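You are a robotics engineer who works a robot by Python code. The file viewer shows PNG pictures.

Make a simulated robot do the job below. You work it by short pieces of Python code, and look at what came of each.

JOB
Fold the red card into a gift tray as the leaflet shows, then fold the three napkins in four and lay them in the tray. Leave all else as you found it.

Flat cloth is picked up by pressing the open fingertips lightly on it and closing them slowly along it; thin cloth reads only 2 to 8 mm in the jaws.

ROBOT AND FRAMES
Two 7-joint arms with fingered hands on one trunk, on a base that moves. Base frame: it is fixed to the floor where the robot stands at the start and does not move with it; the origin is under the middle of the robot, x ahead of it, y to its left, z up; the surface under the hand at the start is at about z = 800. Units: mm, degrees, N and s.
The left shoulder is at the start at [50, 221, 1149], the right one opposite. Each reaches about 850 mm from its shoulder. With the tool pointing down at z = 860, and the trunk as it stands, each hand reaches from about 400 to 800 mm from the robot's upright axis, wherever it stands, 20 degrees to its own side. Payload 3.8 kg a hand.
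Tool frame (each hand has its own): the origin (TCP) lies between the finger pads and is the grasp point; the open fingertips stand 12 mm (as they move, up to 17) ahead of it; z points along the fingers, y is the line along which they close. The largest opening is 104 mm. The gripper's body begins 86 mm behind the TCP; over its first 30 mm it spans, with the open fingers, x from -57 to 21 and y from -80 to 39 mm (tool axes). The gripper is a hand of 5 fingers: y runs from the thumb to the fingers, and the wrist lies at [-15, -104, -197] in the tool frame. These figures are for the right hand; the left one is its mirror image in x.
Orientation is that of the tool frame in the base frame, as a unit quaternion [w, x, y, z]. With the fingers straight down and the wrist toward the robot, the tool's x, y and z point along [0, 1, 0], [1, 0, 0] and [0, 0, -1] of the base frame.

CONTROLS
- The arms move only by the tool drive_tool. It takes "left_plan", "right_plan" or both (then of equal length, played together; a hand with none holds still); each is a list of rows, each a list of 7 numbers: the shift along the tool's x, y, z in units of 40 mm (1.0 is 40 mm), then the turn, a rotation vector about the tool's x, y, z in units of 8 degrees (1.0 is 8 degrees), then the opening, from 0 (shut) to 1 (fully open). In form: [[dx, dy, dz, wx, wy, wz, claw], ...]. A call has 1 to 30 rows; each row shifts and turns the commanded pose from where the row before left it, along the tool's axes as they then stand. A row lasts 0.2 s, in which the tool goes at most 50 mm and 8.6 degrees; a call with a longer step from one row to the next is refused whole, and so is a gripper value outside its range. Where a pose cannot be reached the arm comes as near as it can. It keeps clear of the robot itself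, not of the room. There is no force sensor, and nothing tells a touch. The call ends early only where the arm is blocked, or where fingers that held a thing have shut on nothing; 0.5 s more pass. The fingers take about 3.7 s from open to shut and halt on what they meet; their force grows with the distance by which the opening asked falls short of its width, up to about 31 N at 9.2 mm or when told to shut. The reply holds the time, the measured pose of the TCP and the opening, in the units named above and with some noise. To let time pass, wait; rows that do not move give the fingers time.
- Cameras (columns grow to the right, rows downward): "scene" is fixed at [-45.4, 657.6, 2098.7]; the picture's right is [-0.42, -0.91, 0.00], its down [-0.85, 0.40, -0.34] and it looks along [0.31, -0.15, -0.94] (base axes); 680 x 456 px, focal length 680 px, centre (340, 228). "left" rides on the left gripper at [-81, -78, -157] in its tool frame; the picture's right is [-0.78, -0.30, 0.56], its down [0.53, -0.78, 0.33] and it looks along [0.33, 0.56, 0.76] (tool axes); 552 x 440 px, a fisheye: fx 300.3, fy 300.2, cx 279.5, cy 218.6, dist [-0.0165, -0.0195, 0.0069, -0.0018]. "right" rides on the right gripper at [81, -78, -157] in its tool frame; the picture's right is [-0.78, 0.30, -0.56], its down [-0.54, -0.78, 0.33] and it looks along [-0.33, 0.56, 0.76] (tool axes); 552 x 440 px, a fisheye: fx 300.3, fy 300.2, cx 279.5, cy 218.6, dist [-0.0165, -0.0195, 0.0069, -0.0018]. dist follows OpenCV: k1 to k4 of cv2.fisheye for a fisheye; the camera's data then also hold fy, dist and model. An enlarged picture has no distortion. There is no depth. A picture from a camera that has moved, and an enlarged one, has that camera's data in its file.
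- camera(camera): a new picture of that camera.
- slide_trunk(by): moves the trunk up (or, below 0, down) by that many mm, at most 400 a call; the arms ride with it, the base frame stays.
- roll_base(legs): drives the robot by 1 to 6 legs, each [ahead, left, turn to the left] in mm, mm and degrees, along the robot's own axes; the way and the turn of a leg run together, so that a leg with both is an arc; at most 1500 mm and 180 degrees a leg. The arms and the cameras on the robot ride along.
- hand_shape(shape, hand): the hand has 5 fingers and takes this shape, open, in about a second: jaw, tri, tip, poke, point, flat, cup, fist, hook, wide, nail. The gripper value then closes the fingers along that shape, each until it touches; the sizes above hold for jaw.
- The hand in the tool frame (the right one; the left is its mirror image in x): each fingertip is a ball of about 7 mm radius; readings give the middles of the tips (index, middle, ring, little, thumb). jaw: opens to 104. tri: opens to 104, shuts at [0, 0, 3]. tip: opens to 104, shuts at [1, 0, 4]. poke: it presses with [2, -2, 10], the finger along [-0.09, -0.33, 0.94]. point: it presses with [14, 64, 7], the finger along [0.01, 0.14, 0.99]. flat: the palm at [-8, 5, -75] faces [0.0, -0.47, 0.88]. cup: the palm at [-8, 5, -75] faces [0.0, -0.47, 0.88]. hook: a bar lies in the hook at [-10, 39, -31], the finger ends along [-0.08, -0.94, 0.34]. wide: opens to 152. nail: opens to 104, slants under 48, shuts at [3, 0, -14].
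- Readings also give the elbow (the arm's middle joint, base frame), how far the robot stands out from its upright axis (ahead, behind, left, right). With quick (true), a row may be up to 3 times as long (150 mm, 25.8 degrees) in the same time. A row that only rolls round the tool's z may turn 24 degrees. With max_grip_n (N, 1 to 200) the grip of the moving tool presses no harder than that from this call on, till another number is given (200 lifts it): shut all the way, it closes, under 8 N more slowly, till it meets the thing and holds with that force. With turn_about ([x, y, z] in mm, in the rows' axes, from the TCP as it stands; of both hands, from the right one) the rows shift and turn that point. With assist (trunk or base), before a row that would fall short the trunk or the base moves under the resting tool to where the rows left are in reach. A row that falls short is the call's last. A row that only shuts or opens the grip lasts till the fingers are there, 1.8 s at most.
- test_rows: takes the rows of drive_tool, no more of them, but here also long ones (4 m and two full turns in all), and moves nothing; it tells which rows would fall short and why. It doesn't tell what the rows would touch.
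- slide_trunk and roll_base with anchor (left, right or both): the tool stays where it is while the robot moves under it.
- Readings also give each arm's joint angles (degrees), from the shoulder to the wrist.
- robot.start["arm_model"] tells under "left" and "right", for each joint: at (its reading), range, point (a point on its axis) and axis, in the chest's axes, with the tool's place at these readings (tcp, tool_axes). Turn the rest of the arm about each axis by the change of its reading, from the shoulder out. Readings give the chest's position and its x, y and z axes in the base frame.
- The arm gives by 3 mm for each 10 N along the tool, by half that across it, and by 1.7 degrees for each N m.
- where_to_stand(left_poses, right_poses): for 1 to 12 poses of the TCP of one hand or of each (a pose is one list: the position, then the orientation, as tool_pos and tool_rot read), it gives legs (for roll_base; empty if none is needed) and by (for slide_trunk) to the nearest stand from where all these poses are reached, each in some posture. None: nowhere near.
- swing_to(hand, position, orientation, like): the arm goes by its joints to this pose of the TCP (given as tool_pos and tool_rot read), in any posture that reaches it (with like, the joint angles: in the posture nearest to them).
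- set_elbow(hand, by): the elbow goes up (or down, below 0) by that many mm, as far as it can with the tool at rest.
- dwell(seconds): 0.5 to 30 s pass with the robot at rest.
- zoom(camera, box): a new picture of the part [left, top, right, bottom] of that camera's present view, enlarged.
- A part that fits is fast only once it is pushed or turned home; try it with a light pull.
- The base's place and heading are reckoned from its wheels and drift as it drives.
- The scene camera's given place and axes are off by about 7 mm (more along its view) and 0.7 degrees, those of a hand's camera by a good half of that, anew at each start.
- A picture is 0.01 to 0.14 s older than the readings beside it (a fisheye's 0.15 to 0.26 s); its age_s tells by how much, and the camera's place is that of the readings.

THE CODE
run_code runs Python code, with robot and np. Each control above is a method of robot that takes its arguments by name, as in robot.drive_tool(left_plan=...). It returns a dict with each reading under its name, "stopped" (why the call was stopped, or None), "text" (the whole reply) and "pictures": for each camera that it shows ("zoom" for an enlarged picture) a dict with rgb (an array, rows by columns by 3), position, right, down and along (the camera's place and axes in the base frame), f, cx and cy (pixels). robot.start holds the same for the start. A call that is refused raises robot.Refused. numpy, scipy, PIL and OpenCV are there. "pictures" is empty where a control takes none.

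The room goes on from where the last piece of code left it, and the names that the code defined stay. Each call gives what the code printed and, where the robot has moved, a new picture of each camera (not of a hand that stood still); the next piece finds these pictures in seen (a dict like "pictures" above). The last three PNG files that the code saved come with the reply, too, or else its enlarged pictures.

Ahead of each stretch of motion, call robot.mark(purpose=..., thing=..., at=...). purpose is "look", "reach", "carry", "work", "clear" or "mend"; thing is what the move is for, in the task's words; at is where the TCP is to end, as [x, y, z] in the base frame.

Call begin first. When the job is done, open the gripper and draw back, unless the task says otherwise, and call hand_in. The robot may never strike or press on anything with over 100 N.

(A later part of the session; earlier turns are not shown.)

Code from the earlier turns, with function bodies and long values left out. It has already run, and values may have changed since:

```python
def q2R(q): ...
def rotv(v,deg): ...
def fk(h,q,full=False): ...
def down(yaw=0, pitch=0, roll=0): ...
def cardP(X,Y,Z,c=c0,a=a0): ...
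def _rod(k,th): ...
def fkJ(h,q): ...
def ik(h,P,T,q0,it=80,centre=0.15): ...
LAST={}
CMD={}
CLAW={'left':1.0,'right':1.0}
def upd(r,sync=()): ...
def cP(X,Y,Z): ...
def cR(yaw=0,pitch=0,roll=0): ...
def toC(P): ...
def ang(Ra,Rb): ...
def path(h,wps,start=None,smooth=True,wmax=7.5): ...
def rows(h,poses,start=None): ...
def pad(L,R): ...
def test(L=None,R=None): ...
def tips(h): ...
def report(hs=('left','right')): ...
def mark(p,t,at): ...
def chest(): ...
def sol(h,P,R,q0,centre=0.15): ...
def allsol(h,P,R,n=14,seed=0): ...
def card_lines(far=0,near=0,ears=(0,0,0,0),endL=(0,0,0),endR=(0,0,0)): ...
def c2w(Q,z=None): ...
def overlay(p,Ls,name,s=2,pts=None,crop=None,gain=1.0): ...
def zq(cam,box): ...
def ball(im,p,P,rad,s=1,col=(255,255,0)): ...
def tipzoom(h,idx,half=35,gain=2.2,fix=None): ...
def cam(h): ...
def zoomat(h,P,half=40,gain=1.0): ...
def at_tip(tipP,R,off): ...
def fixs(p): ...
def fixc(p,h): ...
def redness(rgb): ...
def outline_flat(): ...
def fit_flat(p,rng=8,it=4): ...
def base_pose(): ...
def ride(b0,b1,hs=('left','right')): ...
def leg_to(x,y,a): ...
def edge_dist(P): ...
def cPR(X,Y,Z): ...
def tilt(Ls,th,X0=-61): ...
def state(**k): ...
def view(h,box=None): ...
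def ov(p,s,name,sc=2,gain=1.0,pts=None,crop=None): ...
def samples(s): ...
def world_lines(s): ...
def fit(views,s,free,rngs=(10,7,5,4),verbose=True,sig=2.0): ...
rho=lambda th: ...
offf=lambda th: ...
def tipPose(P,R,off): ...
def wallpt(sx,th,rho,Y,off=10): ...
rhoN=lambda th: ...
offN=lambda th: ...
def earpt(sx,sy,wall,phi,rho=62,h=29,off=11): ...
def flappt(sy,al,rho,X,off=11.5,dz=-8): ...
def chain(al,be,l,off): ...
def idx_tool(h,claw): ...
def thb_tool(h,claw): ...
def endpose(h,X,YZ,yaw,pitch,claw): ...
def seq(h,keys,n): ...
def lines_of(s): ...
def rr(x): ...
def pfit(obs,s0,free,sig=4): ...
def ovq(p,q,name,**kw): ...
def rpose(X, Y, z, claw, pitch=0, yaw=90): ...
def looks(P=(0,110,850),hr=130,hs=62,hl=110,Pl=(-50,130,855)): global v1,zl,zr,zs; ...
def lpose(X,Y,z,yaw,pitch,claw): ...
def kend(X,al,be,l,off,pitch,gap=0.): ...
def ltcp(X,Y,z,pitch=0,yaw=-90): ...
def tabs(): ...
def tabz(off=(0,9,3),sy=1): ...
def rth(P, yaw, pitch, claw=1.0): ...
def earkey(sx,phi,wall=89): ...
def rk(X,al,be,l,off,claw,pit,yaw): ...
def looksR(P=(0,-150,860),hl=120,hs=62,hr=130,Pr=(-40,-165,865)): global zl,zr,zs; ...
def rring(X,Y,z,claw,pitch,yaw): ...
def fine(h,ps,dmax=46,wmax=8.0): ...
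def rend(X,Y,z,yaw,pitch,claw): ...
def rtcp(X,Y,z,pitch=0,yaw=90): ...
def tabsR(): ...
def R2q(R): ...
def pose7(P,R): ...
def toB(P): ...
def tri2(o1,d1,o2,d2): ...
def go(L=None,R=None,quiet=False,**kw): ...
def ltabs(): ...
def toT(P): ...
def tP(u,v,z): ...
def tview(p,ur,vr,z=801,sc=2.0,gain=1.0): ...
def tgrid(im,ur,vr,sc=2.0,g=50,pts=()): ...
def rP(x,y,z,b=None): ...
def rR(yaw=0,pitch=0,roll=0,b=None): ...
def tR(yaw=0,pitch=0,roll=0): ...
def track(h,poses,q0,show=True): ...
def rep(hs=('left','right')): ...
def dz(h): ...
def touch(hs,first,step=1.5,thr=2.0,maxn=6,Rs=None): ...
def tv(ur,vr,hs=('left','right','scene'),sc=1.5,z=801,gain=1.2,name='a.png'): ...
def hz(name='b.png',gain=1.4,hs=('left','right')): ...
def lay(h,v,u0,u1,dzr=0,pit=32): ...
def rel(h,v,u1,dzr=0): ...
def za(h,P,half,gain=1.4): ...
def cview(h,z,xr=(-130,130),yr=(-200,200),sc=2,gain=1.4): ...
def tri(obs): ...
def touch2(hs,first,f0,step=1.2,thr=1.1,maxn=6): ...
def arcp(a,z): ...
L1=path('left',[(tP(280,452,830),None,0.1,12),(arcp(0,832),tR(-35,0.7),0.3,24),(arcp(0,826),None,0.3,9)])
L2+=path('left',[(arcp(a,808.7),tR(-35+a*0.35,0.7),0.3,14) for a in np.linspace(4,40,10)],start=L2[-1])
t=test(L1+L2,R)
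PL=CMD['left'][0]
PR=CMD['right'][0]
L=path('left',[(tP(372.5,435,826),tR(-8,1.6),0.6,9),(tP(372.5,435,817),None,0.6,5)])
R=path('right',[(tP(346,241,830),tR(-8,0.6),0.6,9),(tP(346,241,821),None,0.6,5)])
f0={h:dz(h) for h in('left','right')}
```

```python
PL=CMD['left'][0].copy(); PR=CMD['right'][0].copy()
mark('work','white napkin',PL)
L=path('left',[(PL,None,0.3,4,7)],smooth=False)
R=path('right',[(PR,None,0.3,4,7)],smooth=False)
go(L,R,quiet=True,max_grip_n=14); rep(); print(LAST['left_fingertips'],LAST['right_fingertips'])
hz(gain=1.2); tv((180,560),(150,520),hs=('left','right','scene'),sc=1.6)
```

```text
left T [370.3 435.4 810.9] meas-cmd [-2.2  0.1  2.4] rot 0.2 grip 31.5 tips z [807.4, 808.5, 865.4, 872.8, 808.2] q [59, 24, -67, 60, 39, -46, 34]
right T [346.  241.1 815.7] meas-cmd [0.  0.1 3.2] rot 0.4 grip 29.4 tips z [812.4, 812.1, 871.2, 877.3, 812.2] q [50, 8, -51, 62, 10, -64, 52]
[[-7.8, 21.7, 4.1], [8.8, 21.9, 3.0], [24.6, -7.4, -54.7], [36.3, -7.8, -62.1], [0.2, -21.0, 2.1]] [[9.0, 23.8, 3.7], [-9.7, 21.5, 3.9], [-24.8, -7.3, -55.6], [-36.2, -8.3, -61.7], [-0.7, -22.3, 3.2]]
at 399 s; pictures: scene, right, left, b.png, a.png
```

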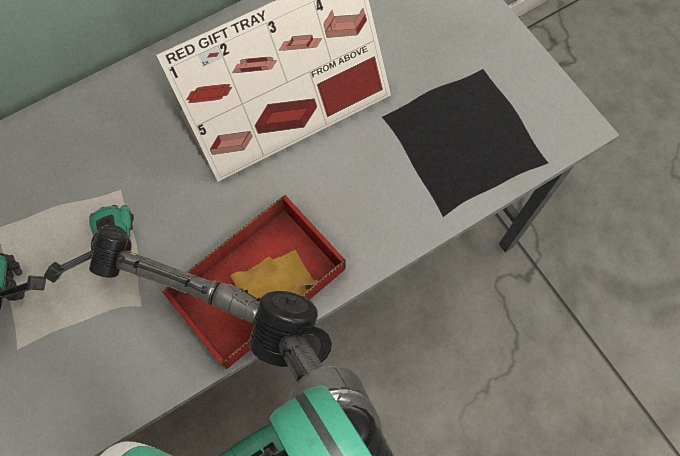

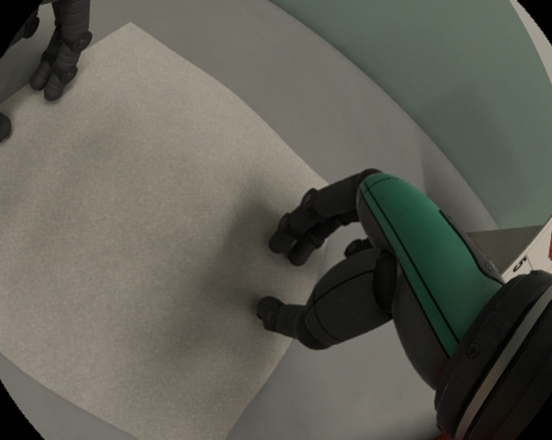

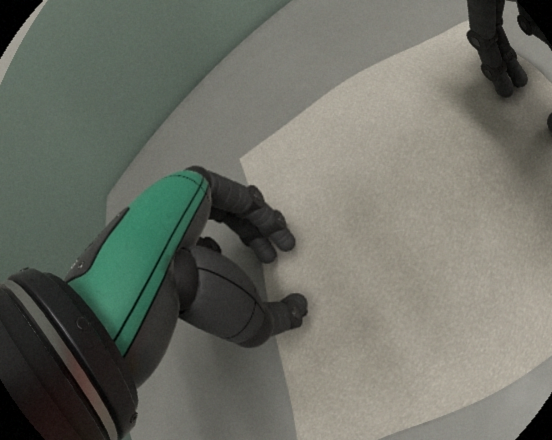

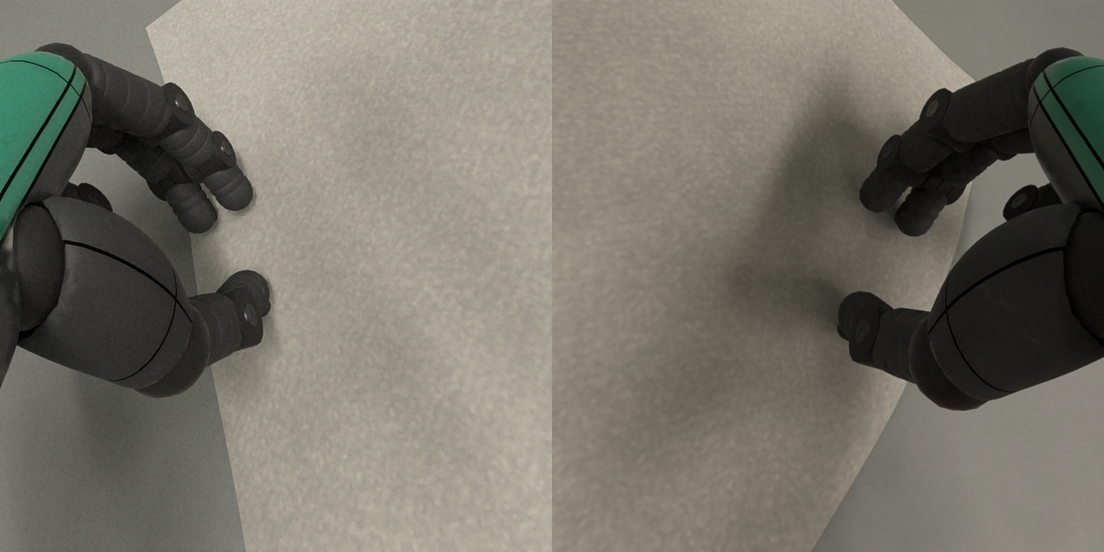

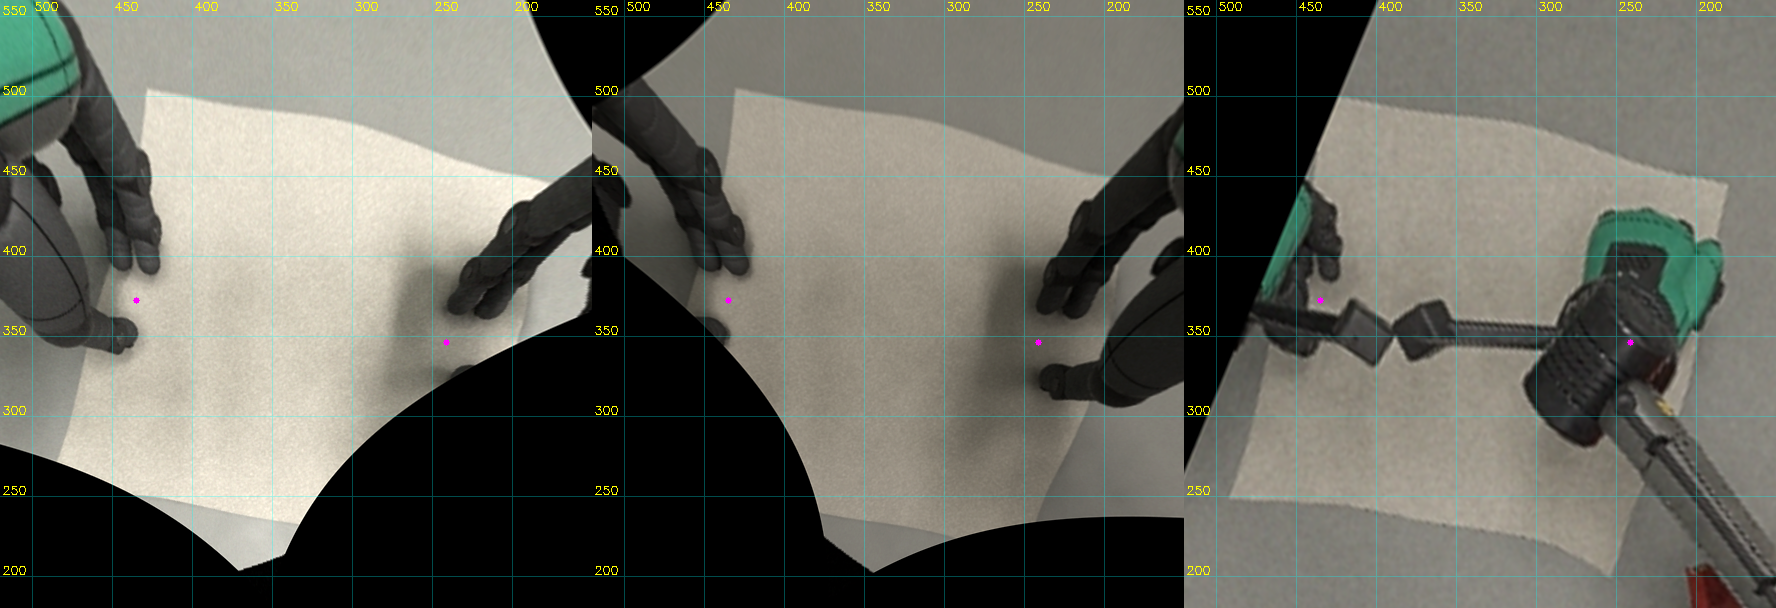

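```python
mark('mend','white napkin',tP(370,431,811))
L=path('left',[(PL+[0,0,12],None,0.35,6),(tP(371,431,822),tR(-11,1.3),1.0,5,12),(tP(371,431,815),None,1.0,4),(tP(371,431,809),None,1.0,3)])
R=path('right',[(PR+[0,0,12],None,0.35,6),(tP(336,237,826),tR(-11,0.5),1.0,5,12),(tP(336,237,819),None,1.0,4),(tP(336,237,813.2),None,1.0,3)])
go(L,R,quiet=True); rep()
PL=CMD['left'][0].copy(); PR=CMD['right'][0].copy()
mark('work','white napkin',PL)
L=path('left',[(PL,None,0.7,4,8)],smooth=False)
R=path('right',[(PR,None,0.7,4,8)],smooth=False)
go(L,R,quiet=True); rep(); print(LAST['left_fingertips'],LAST['right_fingertips'])
hz(gain=1.2); tv((180,560),(150,520),hs=('left','right','scene'),sc=1.6)
```

```text
left T [368.6 431.6 810.8] meas-cmd [-2.4  0.3  1.8] rot 0.3 grip 103.9 tips z [809.8, 808.4, 865.8, 872.4, 807.3] q [59, 25, -67, 60, 41, -45, 30]
right T [336.4 237.3 815.1] meas-cmd [0.3 0.4 1.9] rot 0.3 grip 99.4 tips z [813.0, 812.4, 870.7, 877.1, 812.3] q [49, 10, -52, 65, 9, -67, 56]
left T [368.4 431.4 810.8] meas-cmd [-2.6 -0.   1.8] rot 0.2 grip 73.5 tips z [807.4, 807.9, 865.8, 872.4, 807.5] q [59, 25, -67, 60, 41, -46, 30]
right T [336.  237.2 815.5] meas-cmd [-0.1  0.2  2.3] rot 0.2 grip 74.2 tips z [811.9, 811.6, 871.9, 877.3, 811.7] q [49, 10, -52, 65, 9, -68, 56]
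[[-8.1, 43.5, 4.4], [8.7, 44.4, 4.0], [24.3, -6.6, -55.1], [35.8, -8.3, -61.7], [0.2, -45.5, 2.2]] [[7.7, 43.0, 4.1], [-8.1, 44.2, 4.4], [-25.3, -7.3, -56.4], [-36.1, -8.1, -61.8], [-0.1, -46.1, 3.3]]
at 408 s; pictures: scene, right, left, b.png, a.png
```

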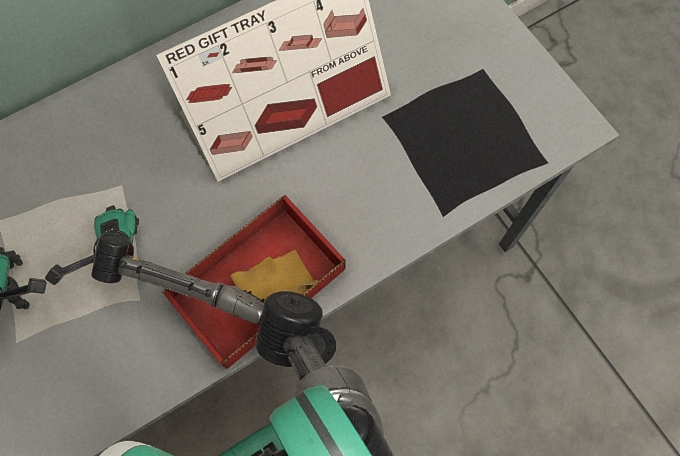

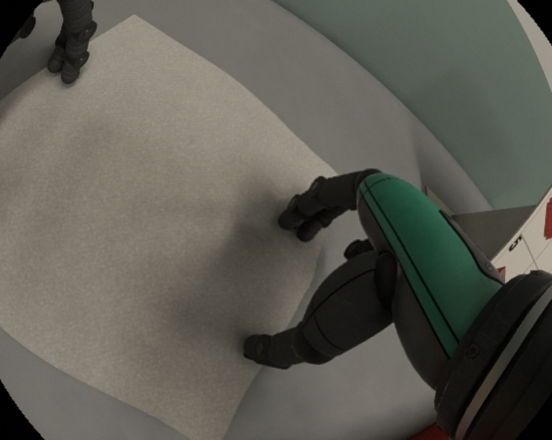

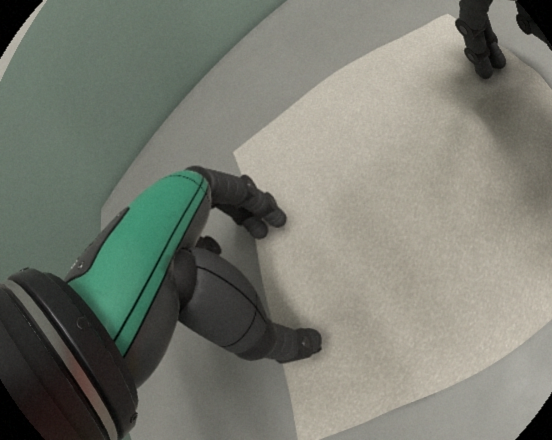

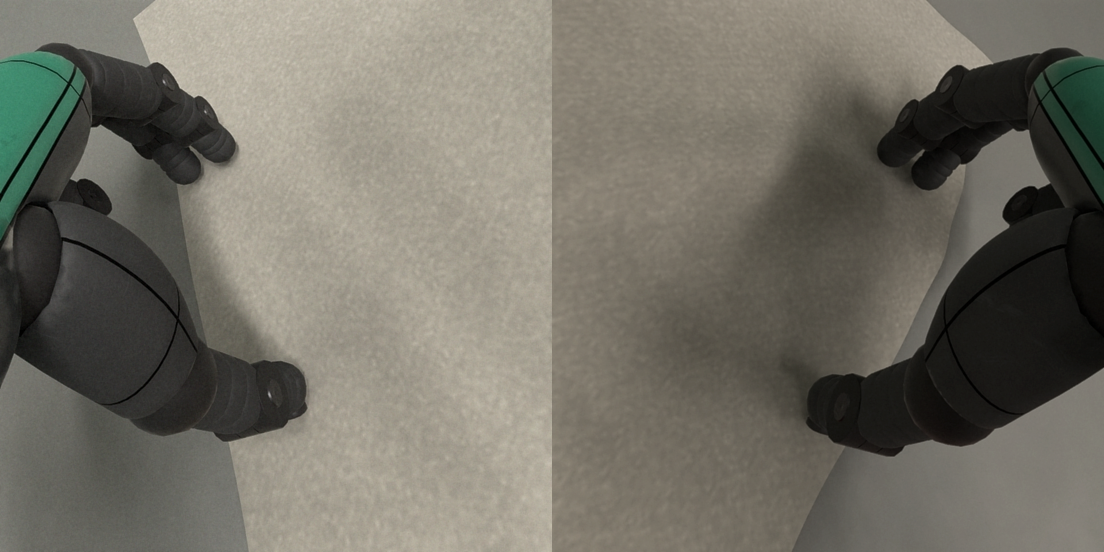

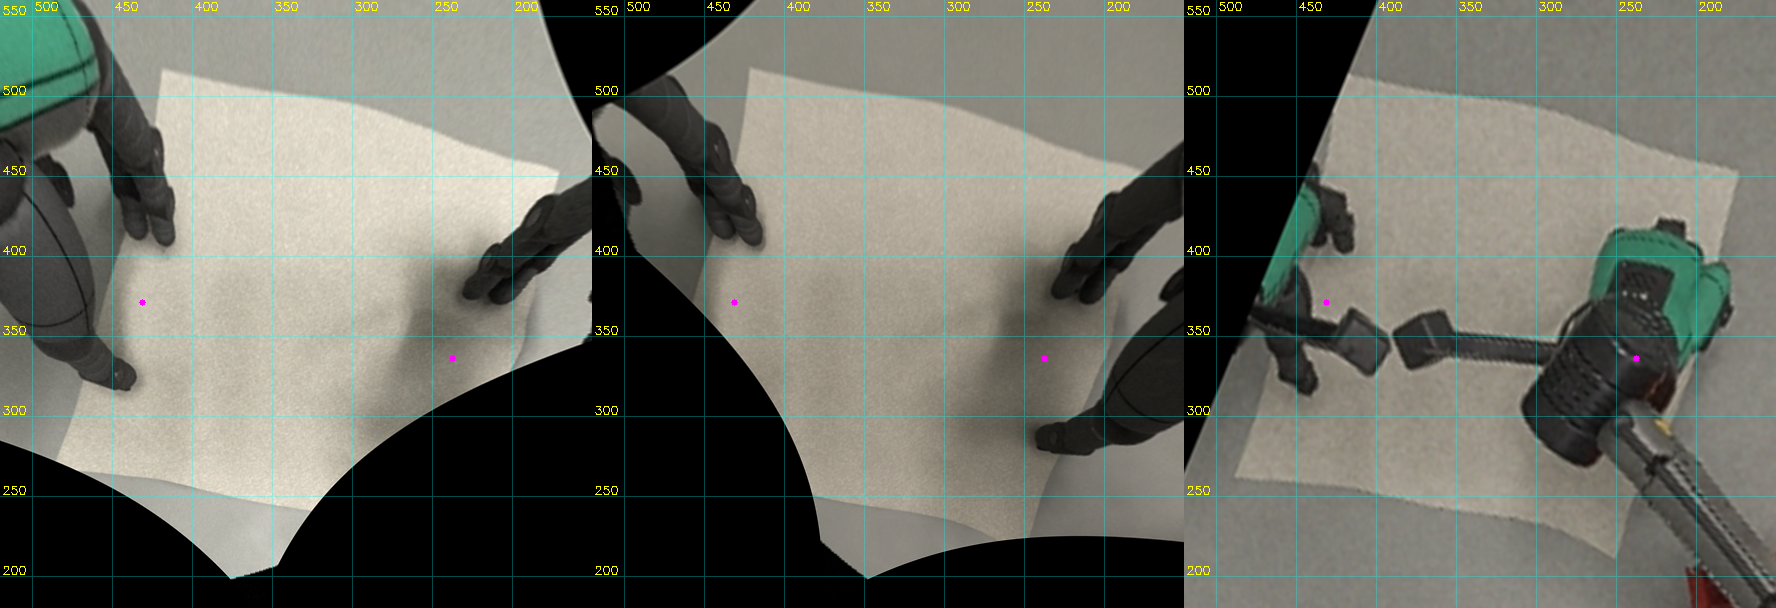

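```python
mark('mend','white napkin',tP(384,424,811))
L=path('left',[(PL+[0,0,9],None,0.72,5),(tP(385.5,423,818),tR(-14,0.7),0.8,6,3),(tP(385.5,423,811),None,0.8,4),(tP(385.5,423,805.8),None,0.8,3)])
R=path('right',[(PR+[0,0,9],None,0.72,5),(tP(342,231,822),tR(-14,0.2),0.8,6,3),(tP(342,231,815),None,0.8,4),(tP(342,231,810),None,0.8,3)])
go(L,R,quiet=True,max_grip_n=200); rep()
PL=CMD['left'][0].copy(); PR=CMD['right'][0].copy()
mark('work','white napkin',PL)
L=path('left',[(PL,None,0.62,4,5)],smooth=False)
R=path('right',[(PR,None,0.62,4,5)],smooth=False)
go(L,R,quiet=True); rep(); print(LAST['left_fingertips'],LAST['right_fingertips'])
hz(gain=1.2); tv((180,560),(150,520),hs=('left','right','scene'),sc=1.6)
```

```text
left T [383.  423.4 810.9] meas-cmd [-2.5  0.   5.1] rot 0.2 grip 84.3 tips z [806.3, 807.7, 866.7, 873.9, 805.7] q [62, 20, -68, 52, 48, -43, 21]
right T [342.2 231.9 815. ] meas-cmd [0.  0.9 5. ] rot 0.4 grip 82.6 tips z [811.9, 812.7, 871.3, 876.6, 812.2] q [50, 9, -51, 62, 8, -68, 58]
STOPPED stopped in row 1 (left hand): the held thing left the tool; the commanded pose is now the measured one
time_s: 411.9
left_tool_pos: [558.9, 1072.0, 810.1]
left_tool_rot: [0.005, 0.743, 0.669, 0.006]
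left_grip_width: 80.8
left_shape: tri
left_fingertips: [[-7.9, 46.7, 4.5], [9.8, 47.3, 3.9], [25.2, -6.8, -55.3], [35.5, -7.8, -62.4], [0.2, -53.0, 2.5]]
left_joint angles: [62.0, 20.4, -68.2, 52.0, 47.3, -42.8, 21.7]
left_elbow: [145.9, 1187.1, 1083.0]
right_tool_pos: [545.1, 877.5, 815.5]
right_tool_rot: [-0.001, 0.741, 0.672, 0.001]
right_grip_width: 56.3
right_shape: tri
right_fingertips: [[7.8, 36.4, 3.8], [-9.4, 37.0, 3.3], [-24.0, -6.5, -61.6], [-35.6, -8.6, -66.4], [-0.7, -31.7, 3.1]]
right_
left T [384.1 422.5 810.1] meas-cmd [0. 0. 0.] rot 0.0 grip 80.8 tips z [806.3, 807.0, 865.3, 872.5, 806.8] q [62, 20, -68, 52, 47, -43, 22]
right T [342.7 232.  815.5] meas-cmd [0. 0. 0.] rot 0.0 grip 56.3 tips z [811.7, 812.2, 877.0, 881.8, 812.4] q [50, 9, -51, 62, 8, -68, 57]
[[-7.9, 46.7, 4.5], [9.8, 47.3, 3.9], [25.2, -6.8, -55.3], [35.5, -7.8, -62.4], [0.2, -53.0, 2.5]] [[7.8, 36.4, 3.8], [-9.4, 37.0, 3.3], [-24.0, -6.5, -61.6], [-35.6, -8.6, -66.4], [-0.7, -31.7, 3.1]]
at 412 s; pictures: scene, right, left, b.png, a.png
```

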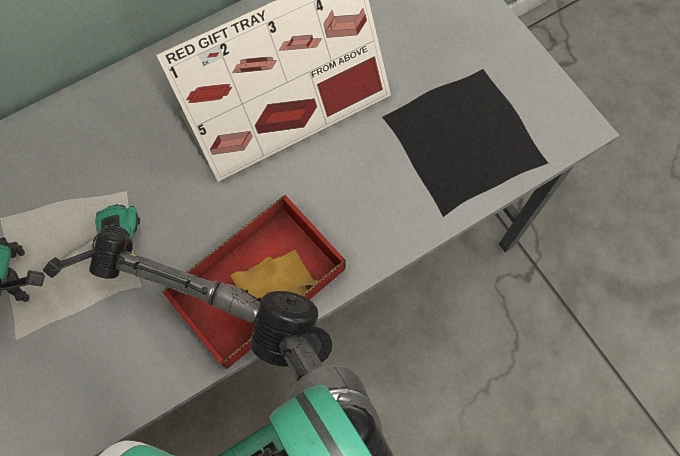

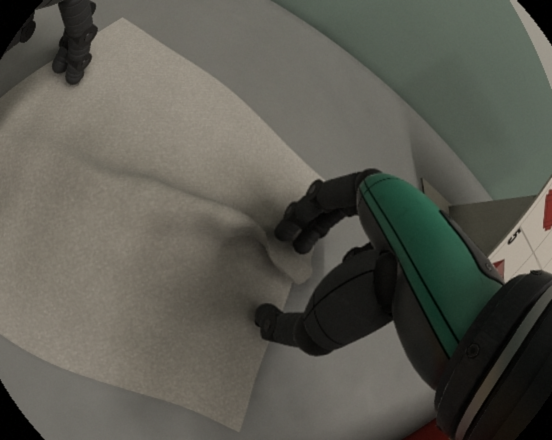

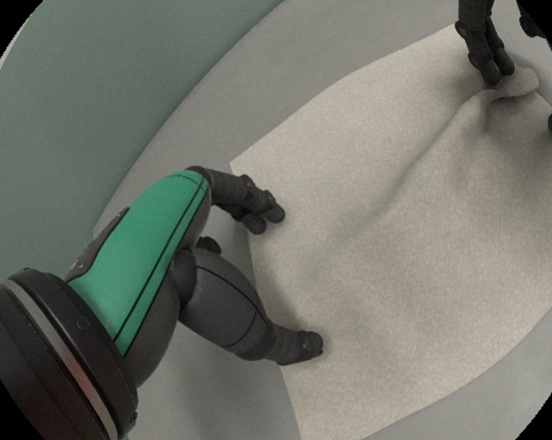

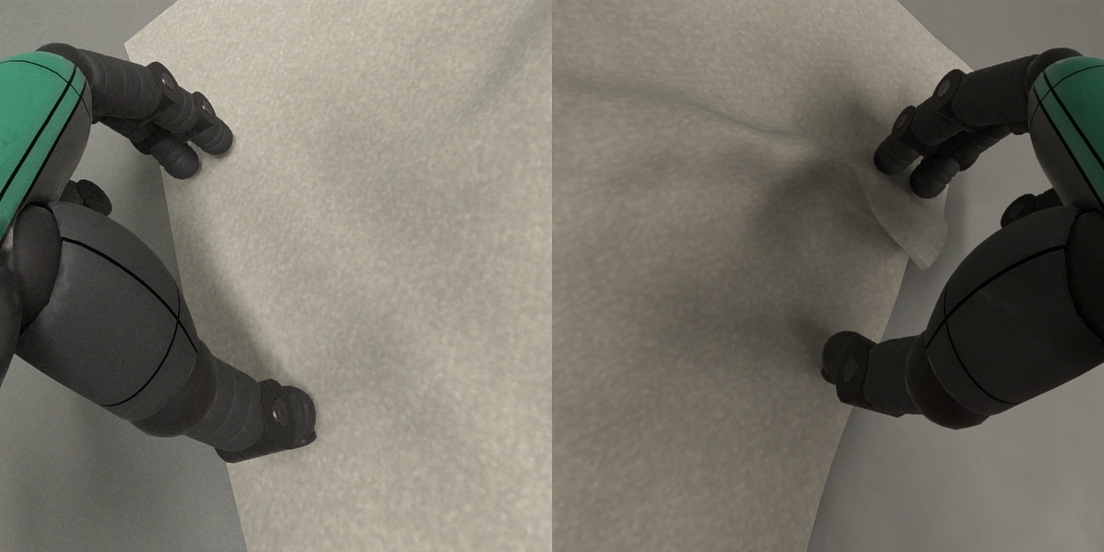

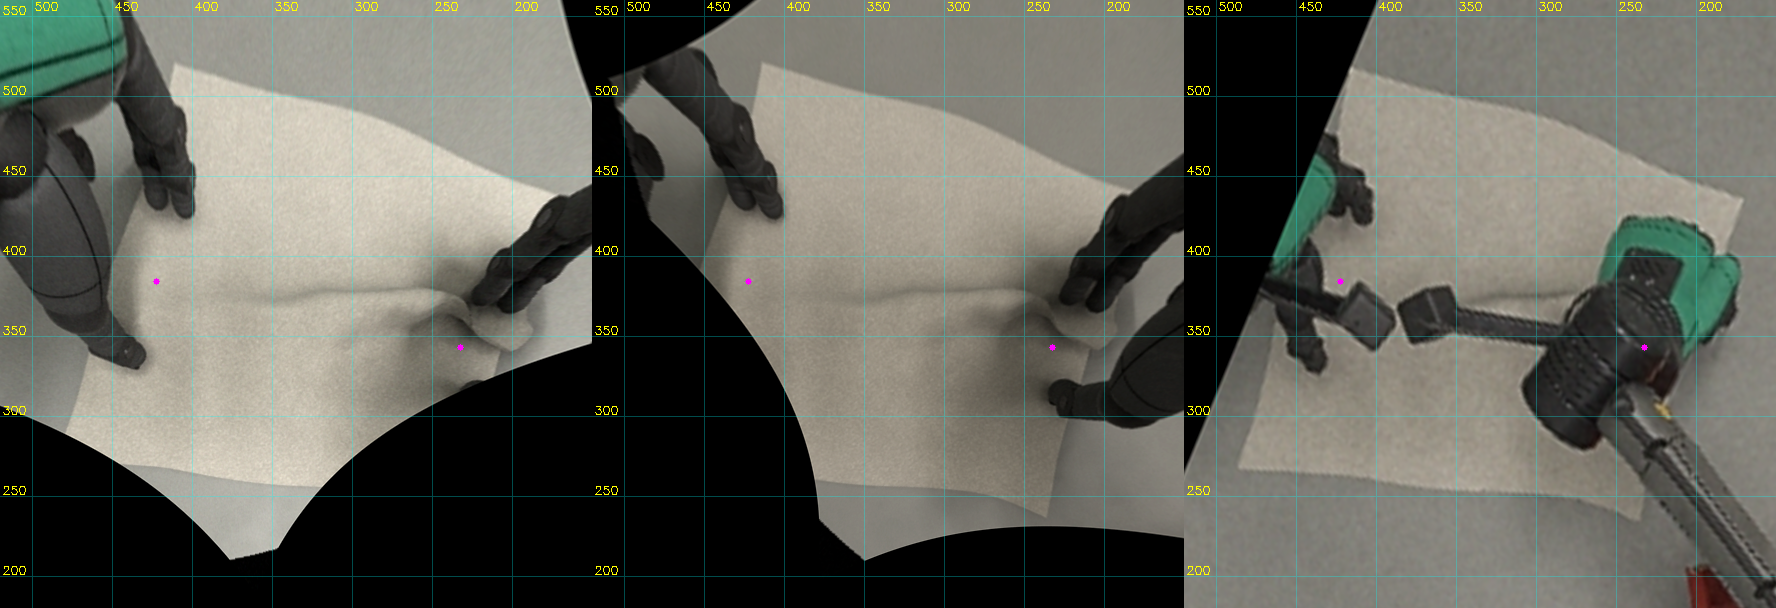

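```python
PL=CMD['left'][0].copy(); PR=CMD['right'][0].copy(); PL[2]=807.3; PR[2]=813.2
CLAW['left']=0.77; CLAW['right']=0.53
L=path('left',[(PL,None,0.76,4),(PL,None,0.5,4,7)],smooth=False)
R=path('right',[(PR,None,0.53,4),(PR,None,0.53,4,6),(PR,None,0.5,4)],smooth=False)
go(L,R,quiet=True); rep(); print(LAST['left_fingertips'],LAST['right_fingertips'])
hz(gain=1.2); tv((180,560),(150,520),hs=('left','right','scene'),sc=1.6)
```

```text
STOPPED stopped in row 8 (right hand): the held thing left the tool; the commanded pose is now the measured one
time_s: 445.6
left_tool_pos: [559.0, 1072.1, 810.6]
left_tool_rot: [0.004, 0.744, 0.668, 0.005]
left_grip_width: 81.2
left_shape: tri
left_fingertips: [[-7.9, 46.7, 4.5], [8.5, 45.4, 4.6], [25.2, -6.8, -55.3], [35.5, -7.8, -62.4], [0.4, -46.9, 3.0]]
left_joint angles: [62.1, 20.2, -68.1, 51.8, 47.5, -42.9, 21.3]
left_elbow: [145.9, 1187.1, 1083.0]
right_tool_pos: [545.1, 877.4, 815.5]
right_tool_rot: [0.0, 0.741, 0.672, 0.001]
right_grip_width: 55.3
right_shape: tri
right_fingertips: [[8.4, 33.2, 4.4], [-8.6, 33.3, 3.3], [-26.3, -7.2, -56.7], [-37.0, -8.0, -62.4], [-0.1, -37.4, 3.4]]
right_joi
left T [384.2 422.6 810.6] meas-cmd [0. 0. 0.] rot 0.0 grip 81.2 tips z [806.7, 806.6, 865.9, 873.0, 807.0] q [62, 20, -68, 52, 48, -43, 21]
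right T [342.7 231.9 815.5] meas-cmd [0. 0. 0.] rot 0.0 grip 55.3 tips z [811.2, 812.2, 872.2, 877.8, 812.0] q [50, 9, -51, 62, 8, -68, 57]
[[-7.9, 46.7, 4.5], [8.5, 45.4, 4.6], [25.2, -6.8, -55.3], [35.5, -7.8, -62.4], [0.4, -46.9, 3.0]] [[8.4, 33.2, 4.4], [-8.6, 33.3, 3.3], [-26.3, -7.2, -56.7], [-37.0, -8.0, -62.4], [-0.1, -37.4, 3.4]]
at 446 s; pictures: scene, right, left, b.png, a.png
```

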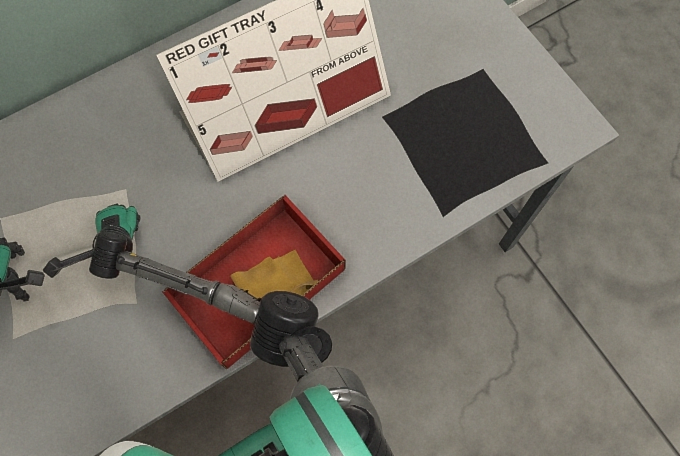

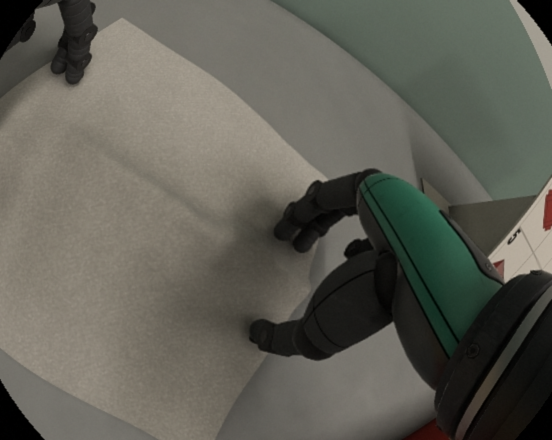

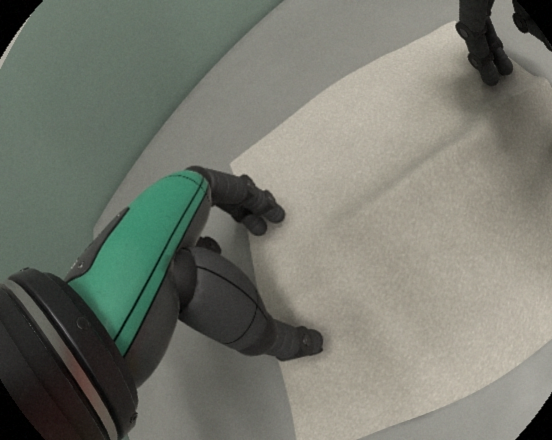

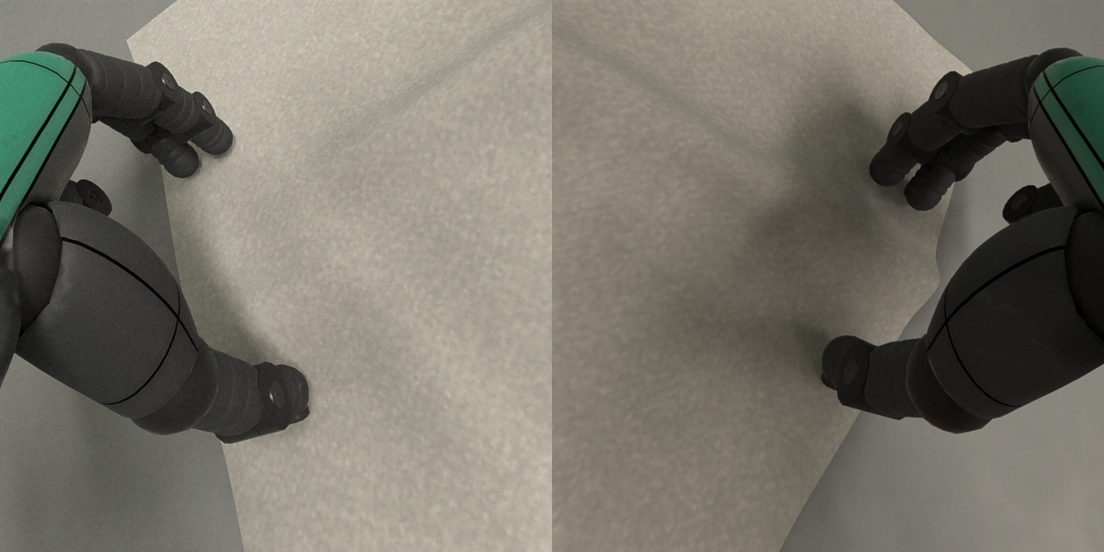

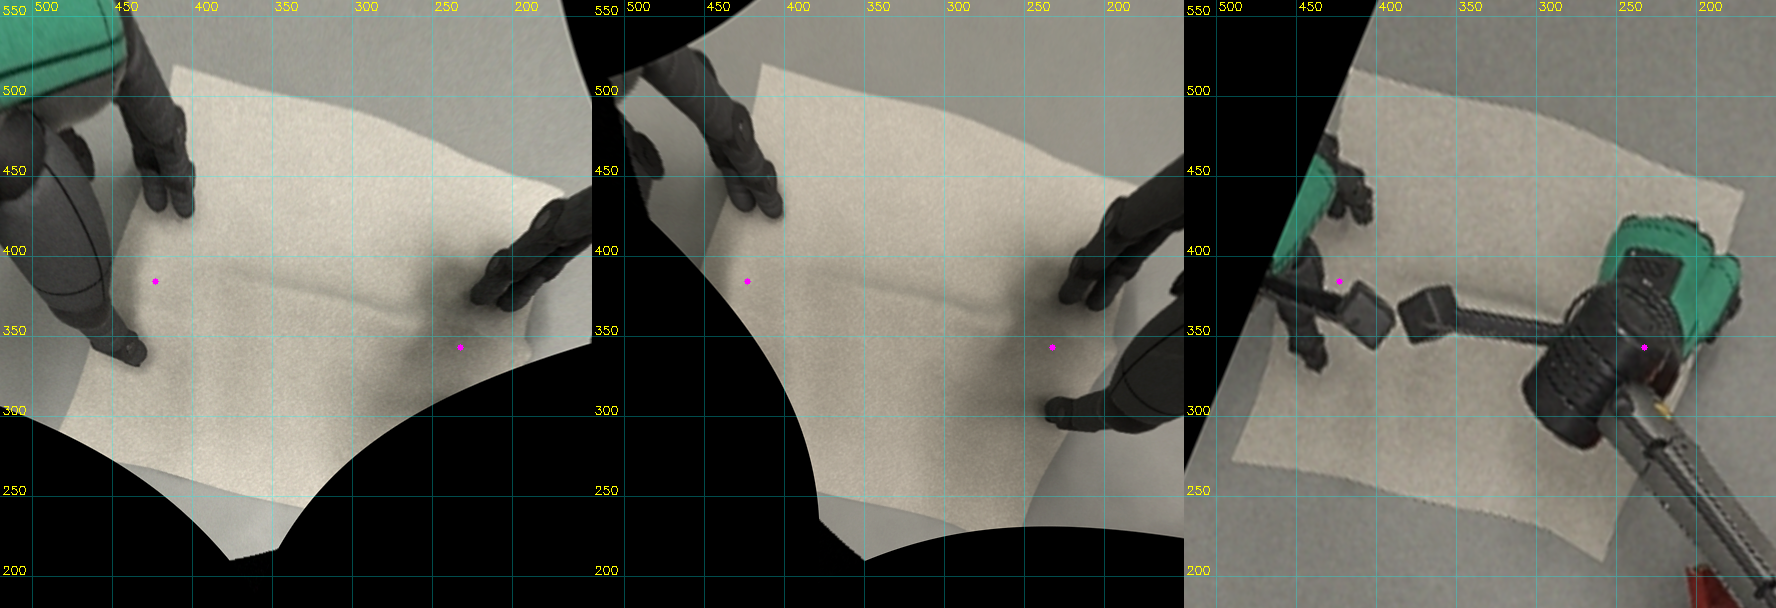

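```python
PL=CMD['left'][0].copy(); PR=CMD['right'][0].copy(); PL[2]=809.2; PR[2]=814.0
CLAW['left']=0.78; CLAW['right']=0.53
L=path('left',[(PL+[0,0,4],None,0.83,4),(PL,None,0.83,4)],smooth=False)
R=path('right',[(PR+[0,0,4],None,0.58,4),(PR,None,0.58,4)],smooth=False)
r=go(L,R,quiet=True); rep(); print(r['text'][:200])
L=path('left',[(PL,None,0.58,4,5)],smooth=False)
r=go(L,quiet=True); rep(); print(LAST['time_s'],LAST['left_fingertips'],LAST['right_fingertips'])
hz(gain=1.2); tv((180,560),(150,520),hs=('left','right','scene'),sc=1.6)
```

```text
left T [384.1 422.9 810. ] meas-cmd [-0.2  0.3  0.8] rot 0.2 grip 86.4 tips z [806.4, 806.6, 865.2, 872.4, 806.2] q [62, 20, -68, 51, 48, -43, 21]
right T [342.8 231.8 815.5] meas-cmd [ 0.1 -0.1  1.5] rot 0.3 grip 60.5 tips z [811.9, 811.5, 871.2, 876.7, 812.7] q [50, 8, -51, 62, 8, -68, 57]
time_s: 446.9
left_tool_pos: [558.8, 1072.4, 810.0]
left_tool_rot: [0.005, 0.743, 0.669, 0.006]
left_grip_width: 86.4
left_shape: tri
left_fingertips: [[-8.1, 51.3, 4.4], [8.6, 51.0, 4.2], [25.2, -6.8
left T [384.  423.  810.8] meas-cmd [-0.3  0.3  1.6] rot 0.2 grip 61.9 tips z [807.2, 808.3, 866.8, 872.8, 807.4] q [62, 20, -68, 51, 48, -43, 21]
right T [342.8 232.1 815.5] meas-cmd [0.1 0.2 1.5] rot 0.3 grip 59.8 tips z [811.9, 811.5, 871.2, 876.7, 812.7] q [50, 8, -51, 62, 8, -68, 57]
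449.7 [[-9.4, 35.8, 4.0], [8.7, 35.0, 3.0], [24.3, -7.9, -56.1], [36.8, -7.9, -62.0], [-0.2, -40.3, 2.9]] [[9.3, 37.1, 3.9], [-8.7, 36.8, 4.2], [-25.3, -6.7, -55.8], [-36.3, -8.4, -61.3], [0.5, -37.7, 2.5]]
at 450 s; pictures: scene, right, left, b.png, a.png
```

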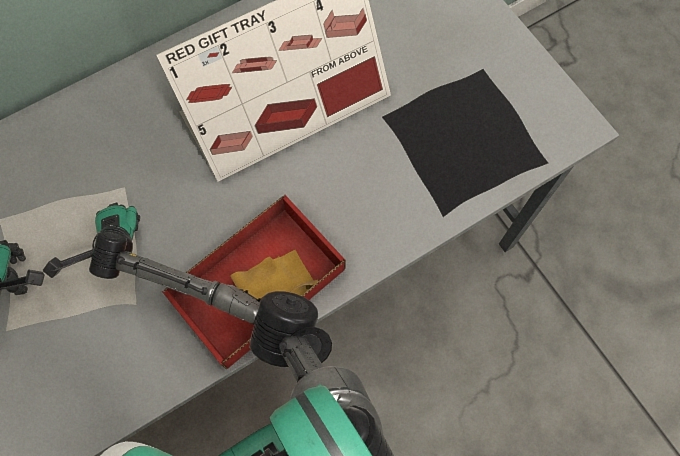

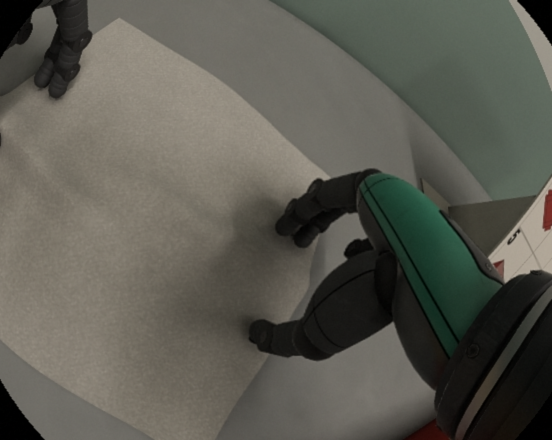

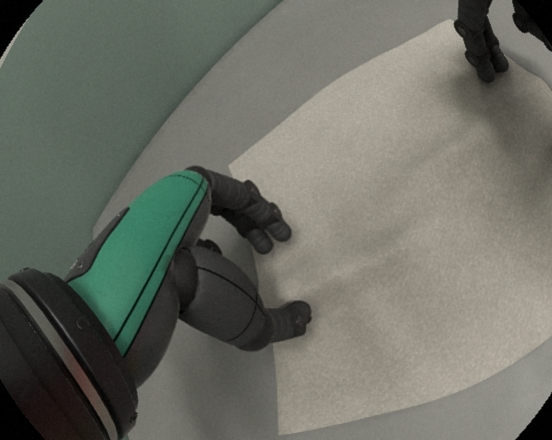

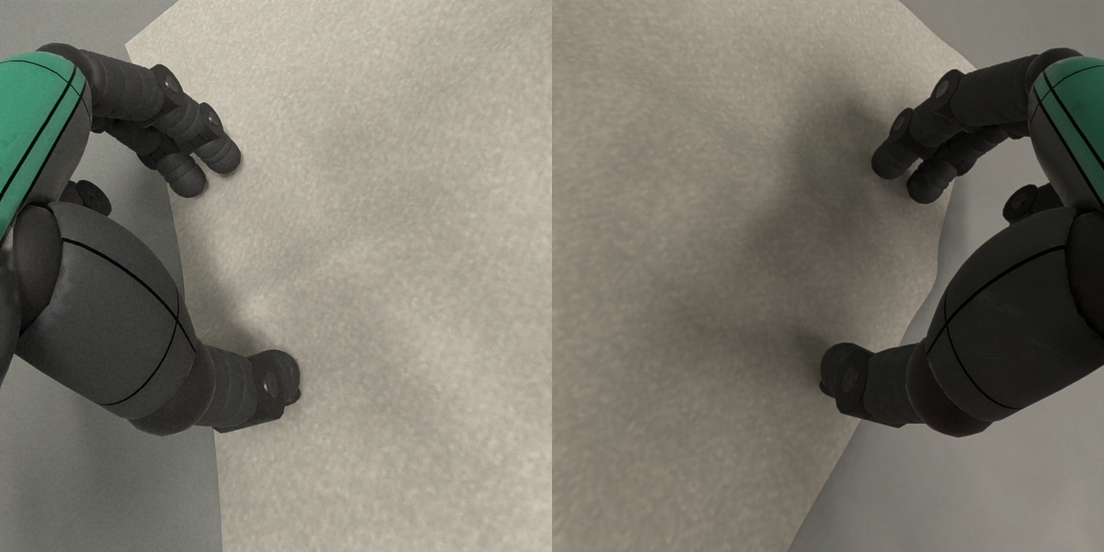

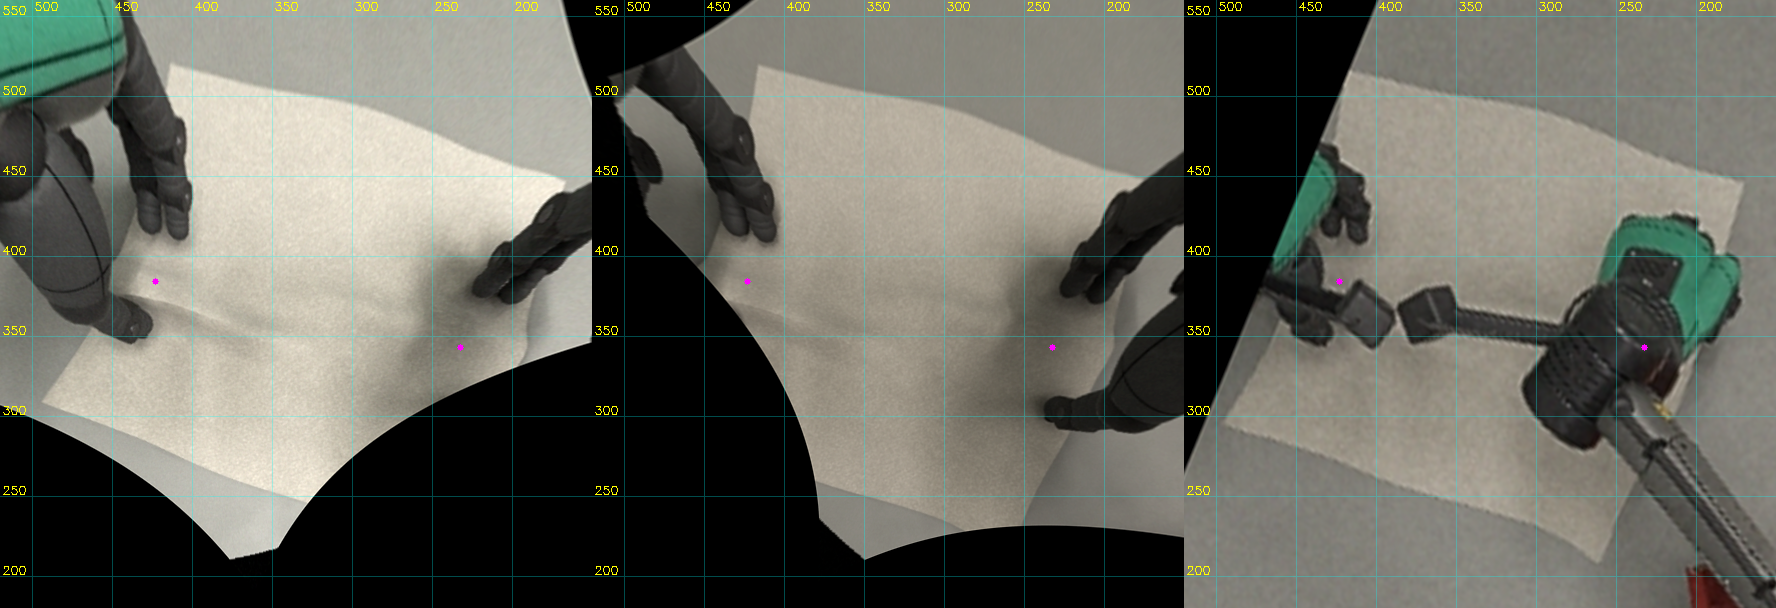

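```python
mark('mend','white napkin',tP(395,420,811))
L=path('left',[(PL+[0,0,7],None,0.6,4),(tP(395.5,420,816),tR(-19,-0.1),0.62,5),(tP(395.5,420,808.4),None,0.62,4)])
R=path('right',[(PR+[0,0,7],None,0.6,4),(tP(334,232,821),tR(-19,0.3),0.62,5,3),(tP(334,232,813.3),None,0.62,4)])
go(L,R,quiet=True); rep()
PL=CMD['left'][0].copy(); PR=CMD['right'][0].copy()
mark('work','white napkin',PL)
L=path('left',[(PL,None,0.42,4,4)],smooth=False)
R=path('right',[(PR,None,0.42,4,4)],smooth=False)
go(L,R,quiet=True); rep(); print(LAST['time_s'],LAST['left_fingertips'],LAST['right_fingertips'])
hz(gain=1.2); tv((180,560),(150,520),hs=('left','right','scene'),sc=1.6)
```

```text
left T [396.3 420.  810.6] meas-cmd [0.7 0.1 2.2] rot 0.5 grip 64.0 tips z [806.5, 806.4, 866.1, 871.2, 807.5] q [64, 16, -66, 42, 55, -41, 8]
right T [334.7 232.6 815.3] meas-cmd [0.6 0.7 2. ] rot 0.3 grip 63.7 tips z [812.0, 811.2, 871.0, 876.5, 812.0] q [49, 8, -51, 63, 5, -72, 63]
STOPPED stopped in row 4 (right hand): the held thing left the tool; the commanded pose is now the measured one
time_s: 455.4
left_tool_pos: [570.8, 1071.8, 810.5]
left_tool_rot: [0.0, 0.769, 0.639, 0.0]
left_grip_width: 44.8
left_shape: tri
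left_fingertips: [[-9.9, 33.2, 3.4], [8.9, 29.1, 2.7], [23.3, -7.1, -56.1], [36.0, -9.0, -62.6], [0.2, -31.0, 2.8]]
left_joint angles: [63.9, 15.9, -66.3, 42.5, 55.3, -41.3, 7.7]
left_elbow: [157.9, 1166.9, 1089.8]
right_tool_pos: [537.3, 876.8, 815.8]
right_tool_rot: [0.003, 0.772, 0.636, 0.003]
right_grip_width: 46.9
right_shape: tri
right_fingertips: [[7.8, 29.9, 3.5], [-8.7, 28.4, 3.6], [-25.3, -6.7, -55.8], [-36.0, -7.8, -61.9], [-0.2, -34.0, 3.1]]
right_joint 
left T [395.8 420.6 810.5] meas-cmd [0. 0. 0.] rot 0.0 grip 44.8 tips z [807.1, 807.8, 866.6, 873.1, 807.7] q [64, 16, -66, 42, 55, -41, 8]
right T [334.9 232.4 815.8] meas-cmd [0. 0. 0.] rot 0.0 grip 46.9 tips z [812.6, 812.4, 871.5, 877.6, 812.4] q [49, 8, -51, 63, 5, -72, 63]
455.4 [[-9.9, 33.2, 3.4], [8.9, 29.1, 2.7], [23.3, -7.1, -56.1], [36.0, -9.0, -62.6], [0.2, -31.0, 2.8]] [[7.8, 29.9, 3.5], [-8.7, 28.4, 3.6], [-25.3, -6.7, -55.8], [-36.0, -7.8, -61.9], [-0.2, -34.0, 3.1]]
at 456 s; pictures: scene, right, left, b.png, a.png
```

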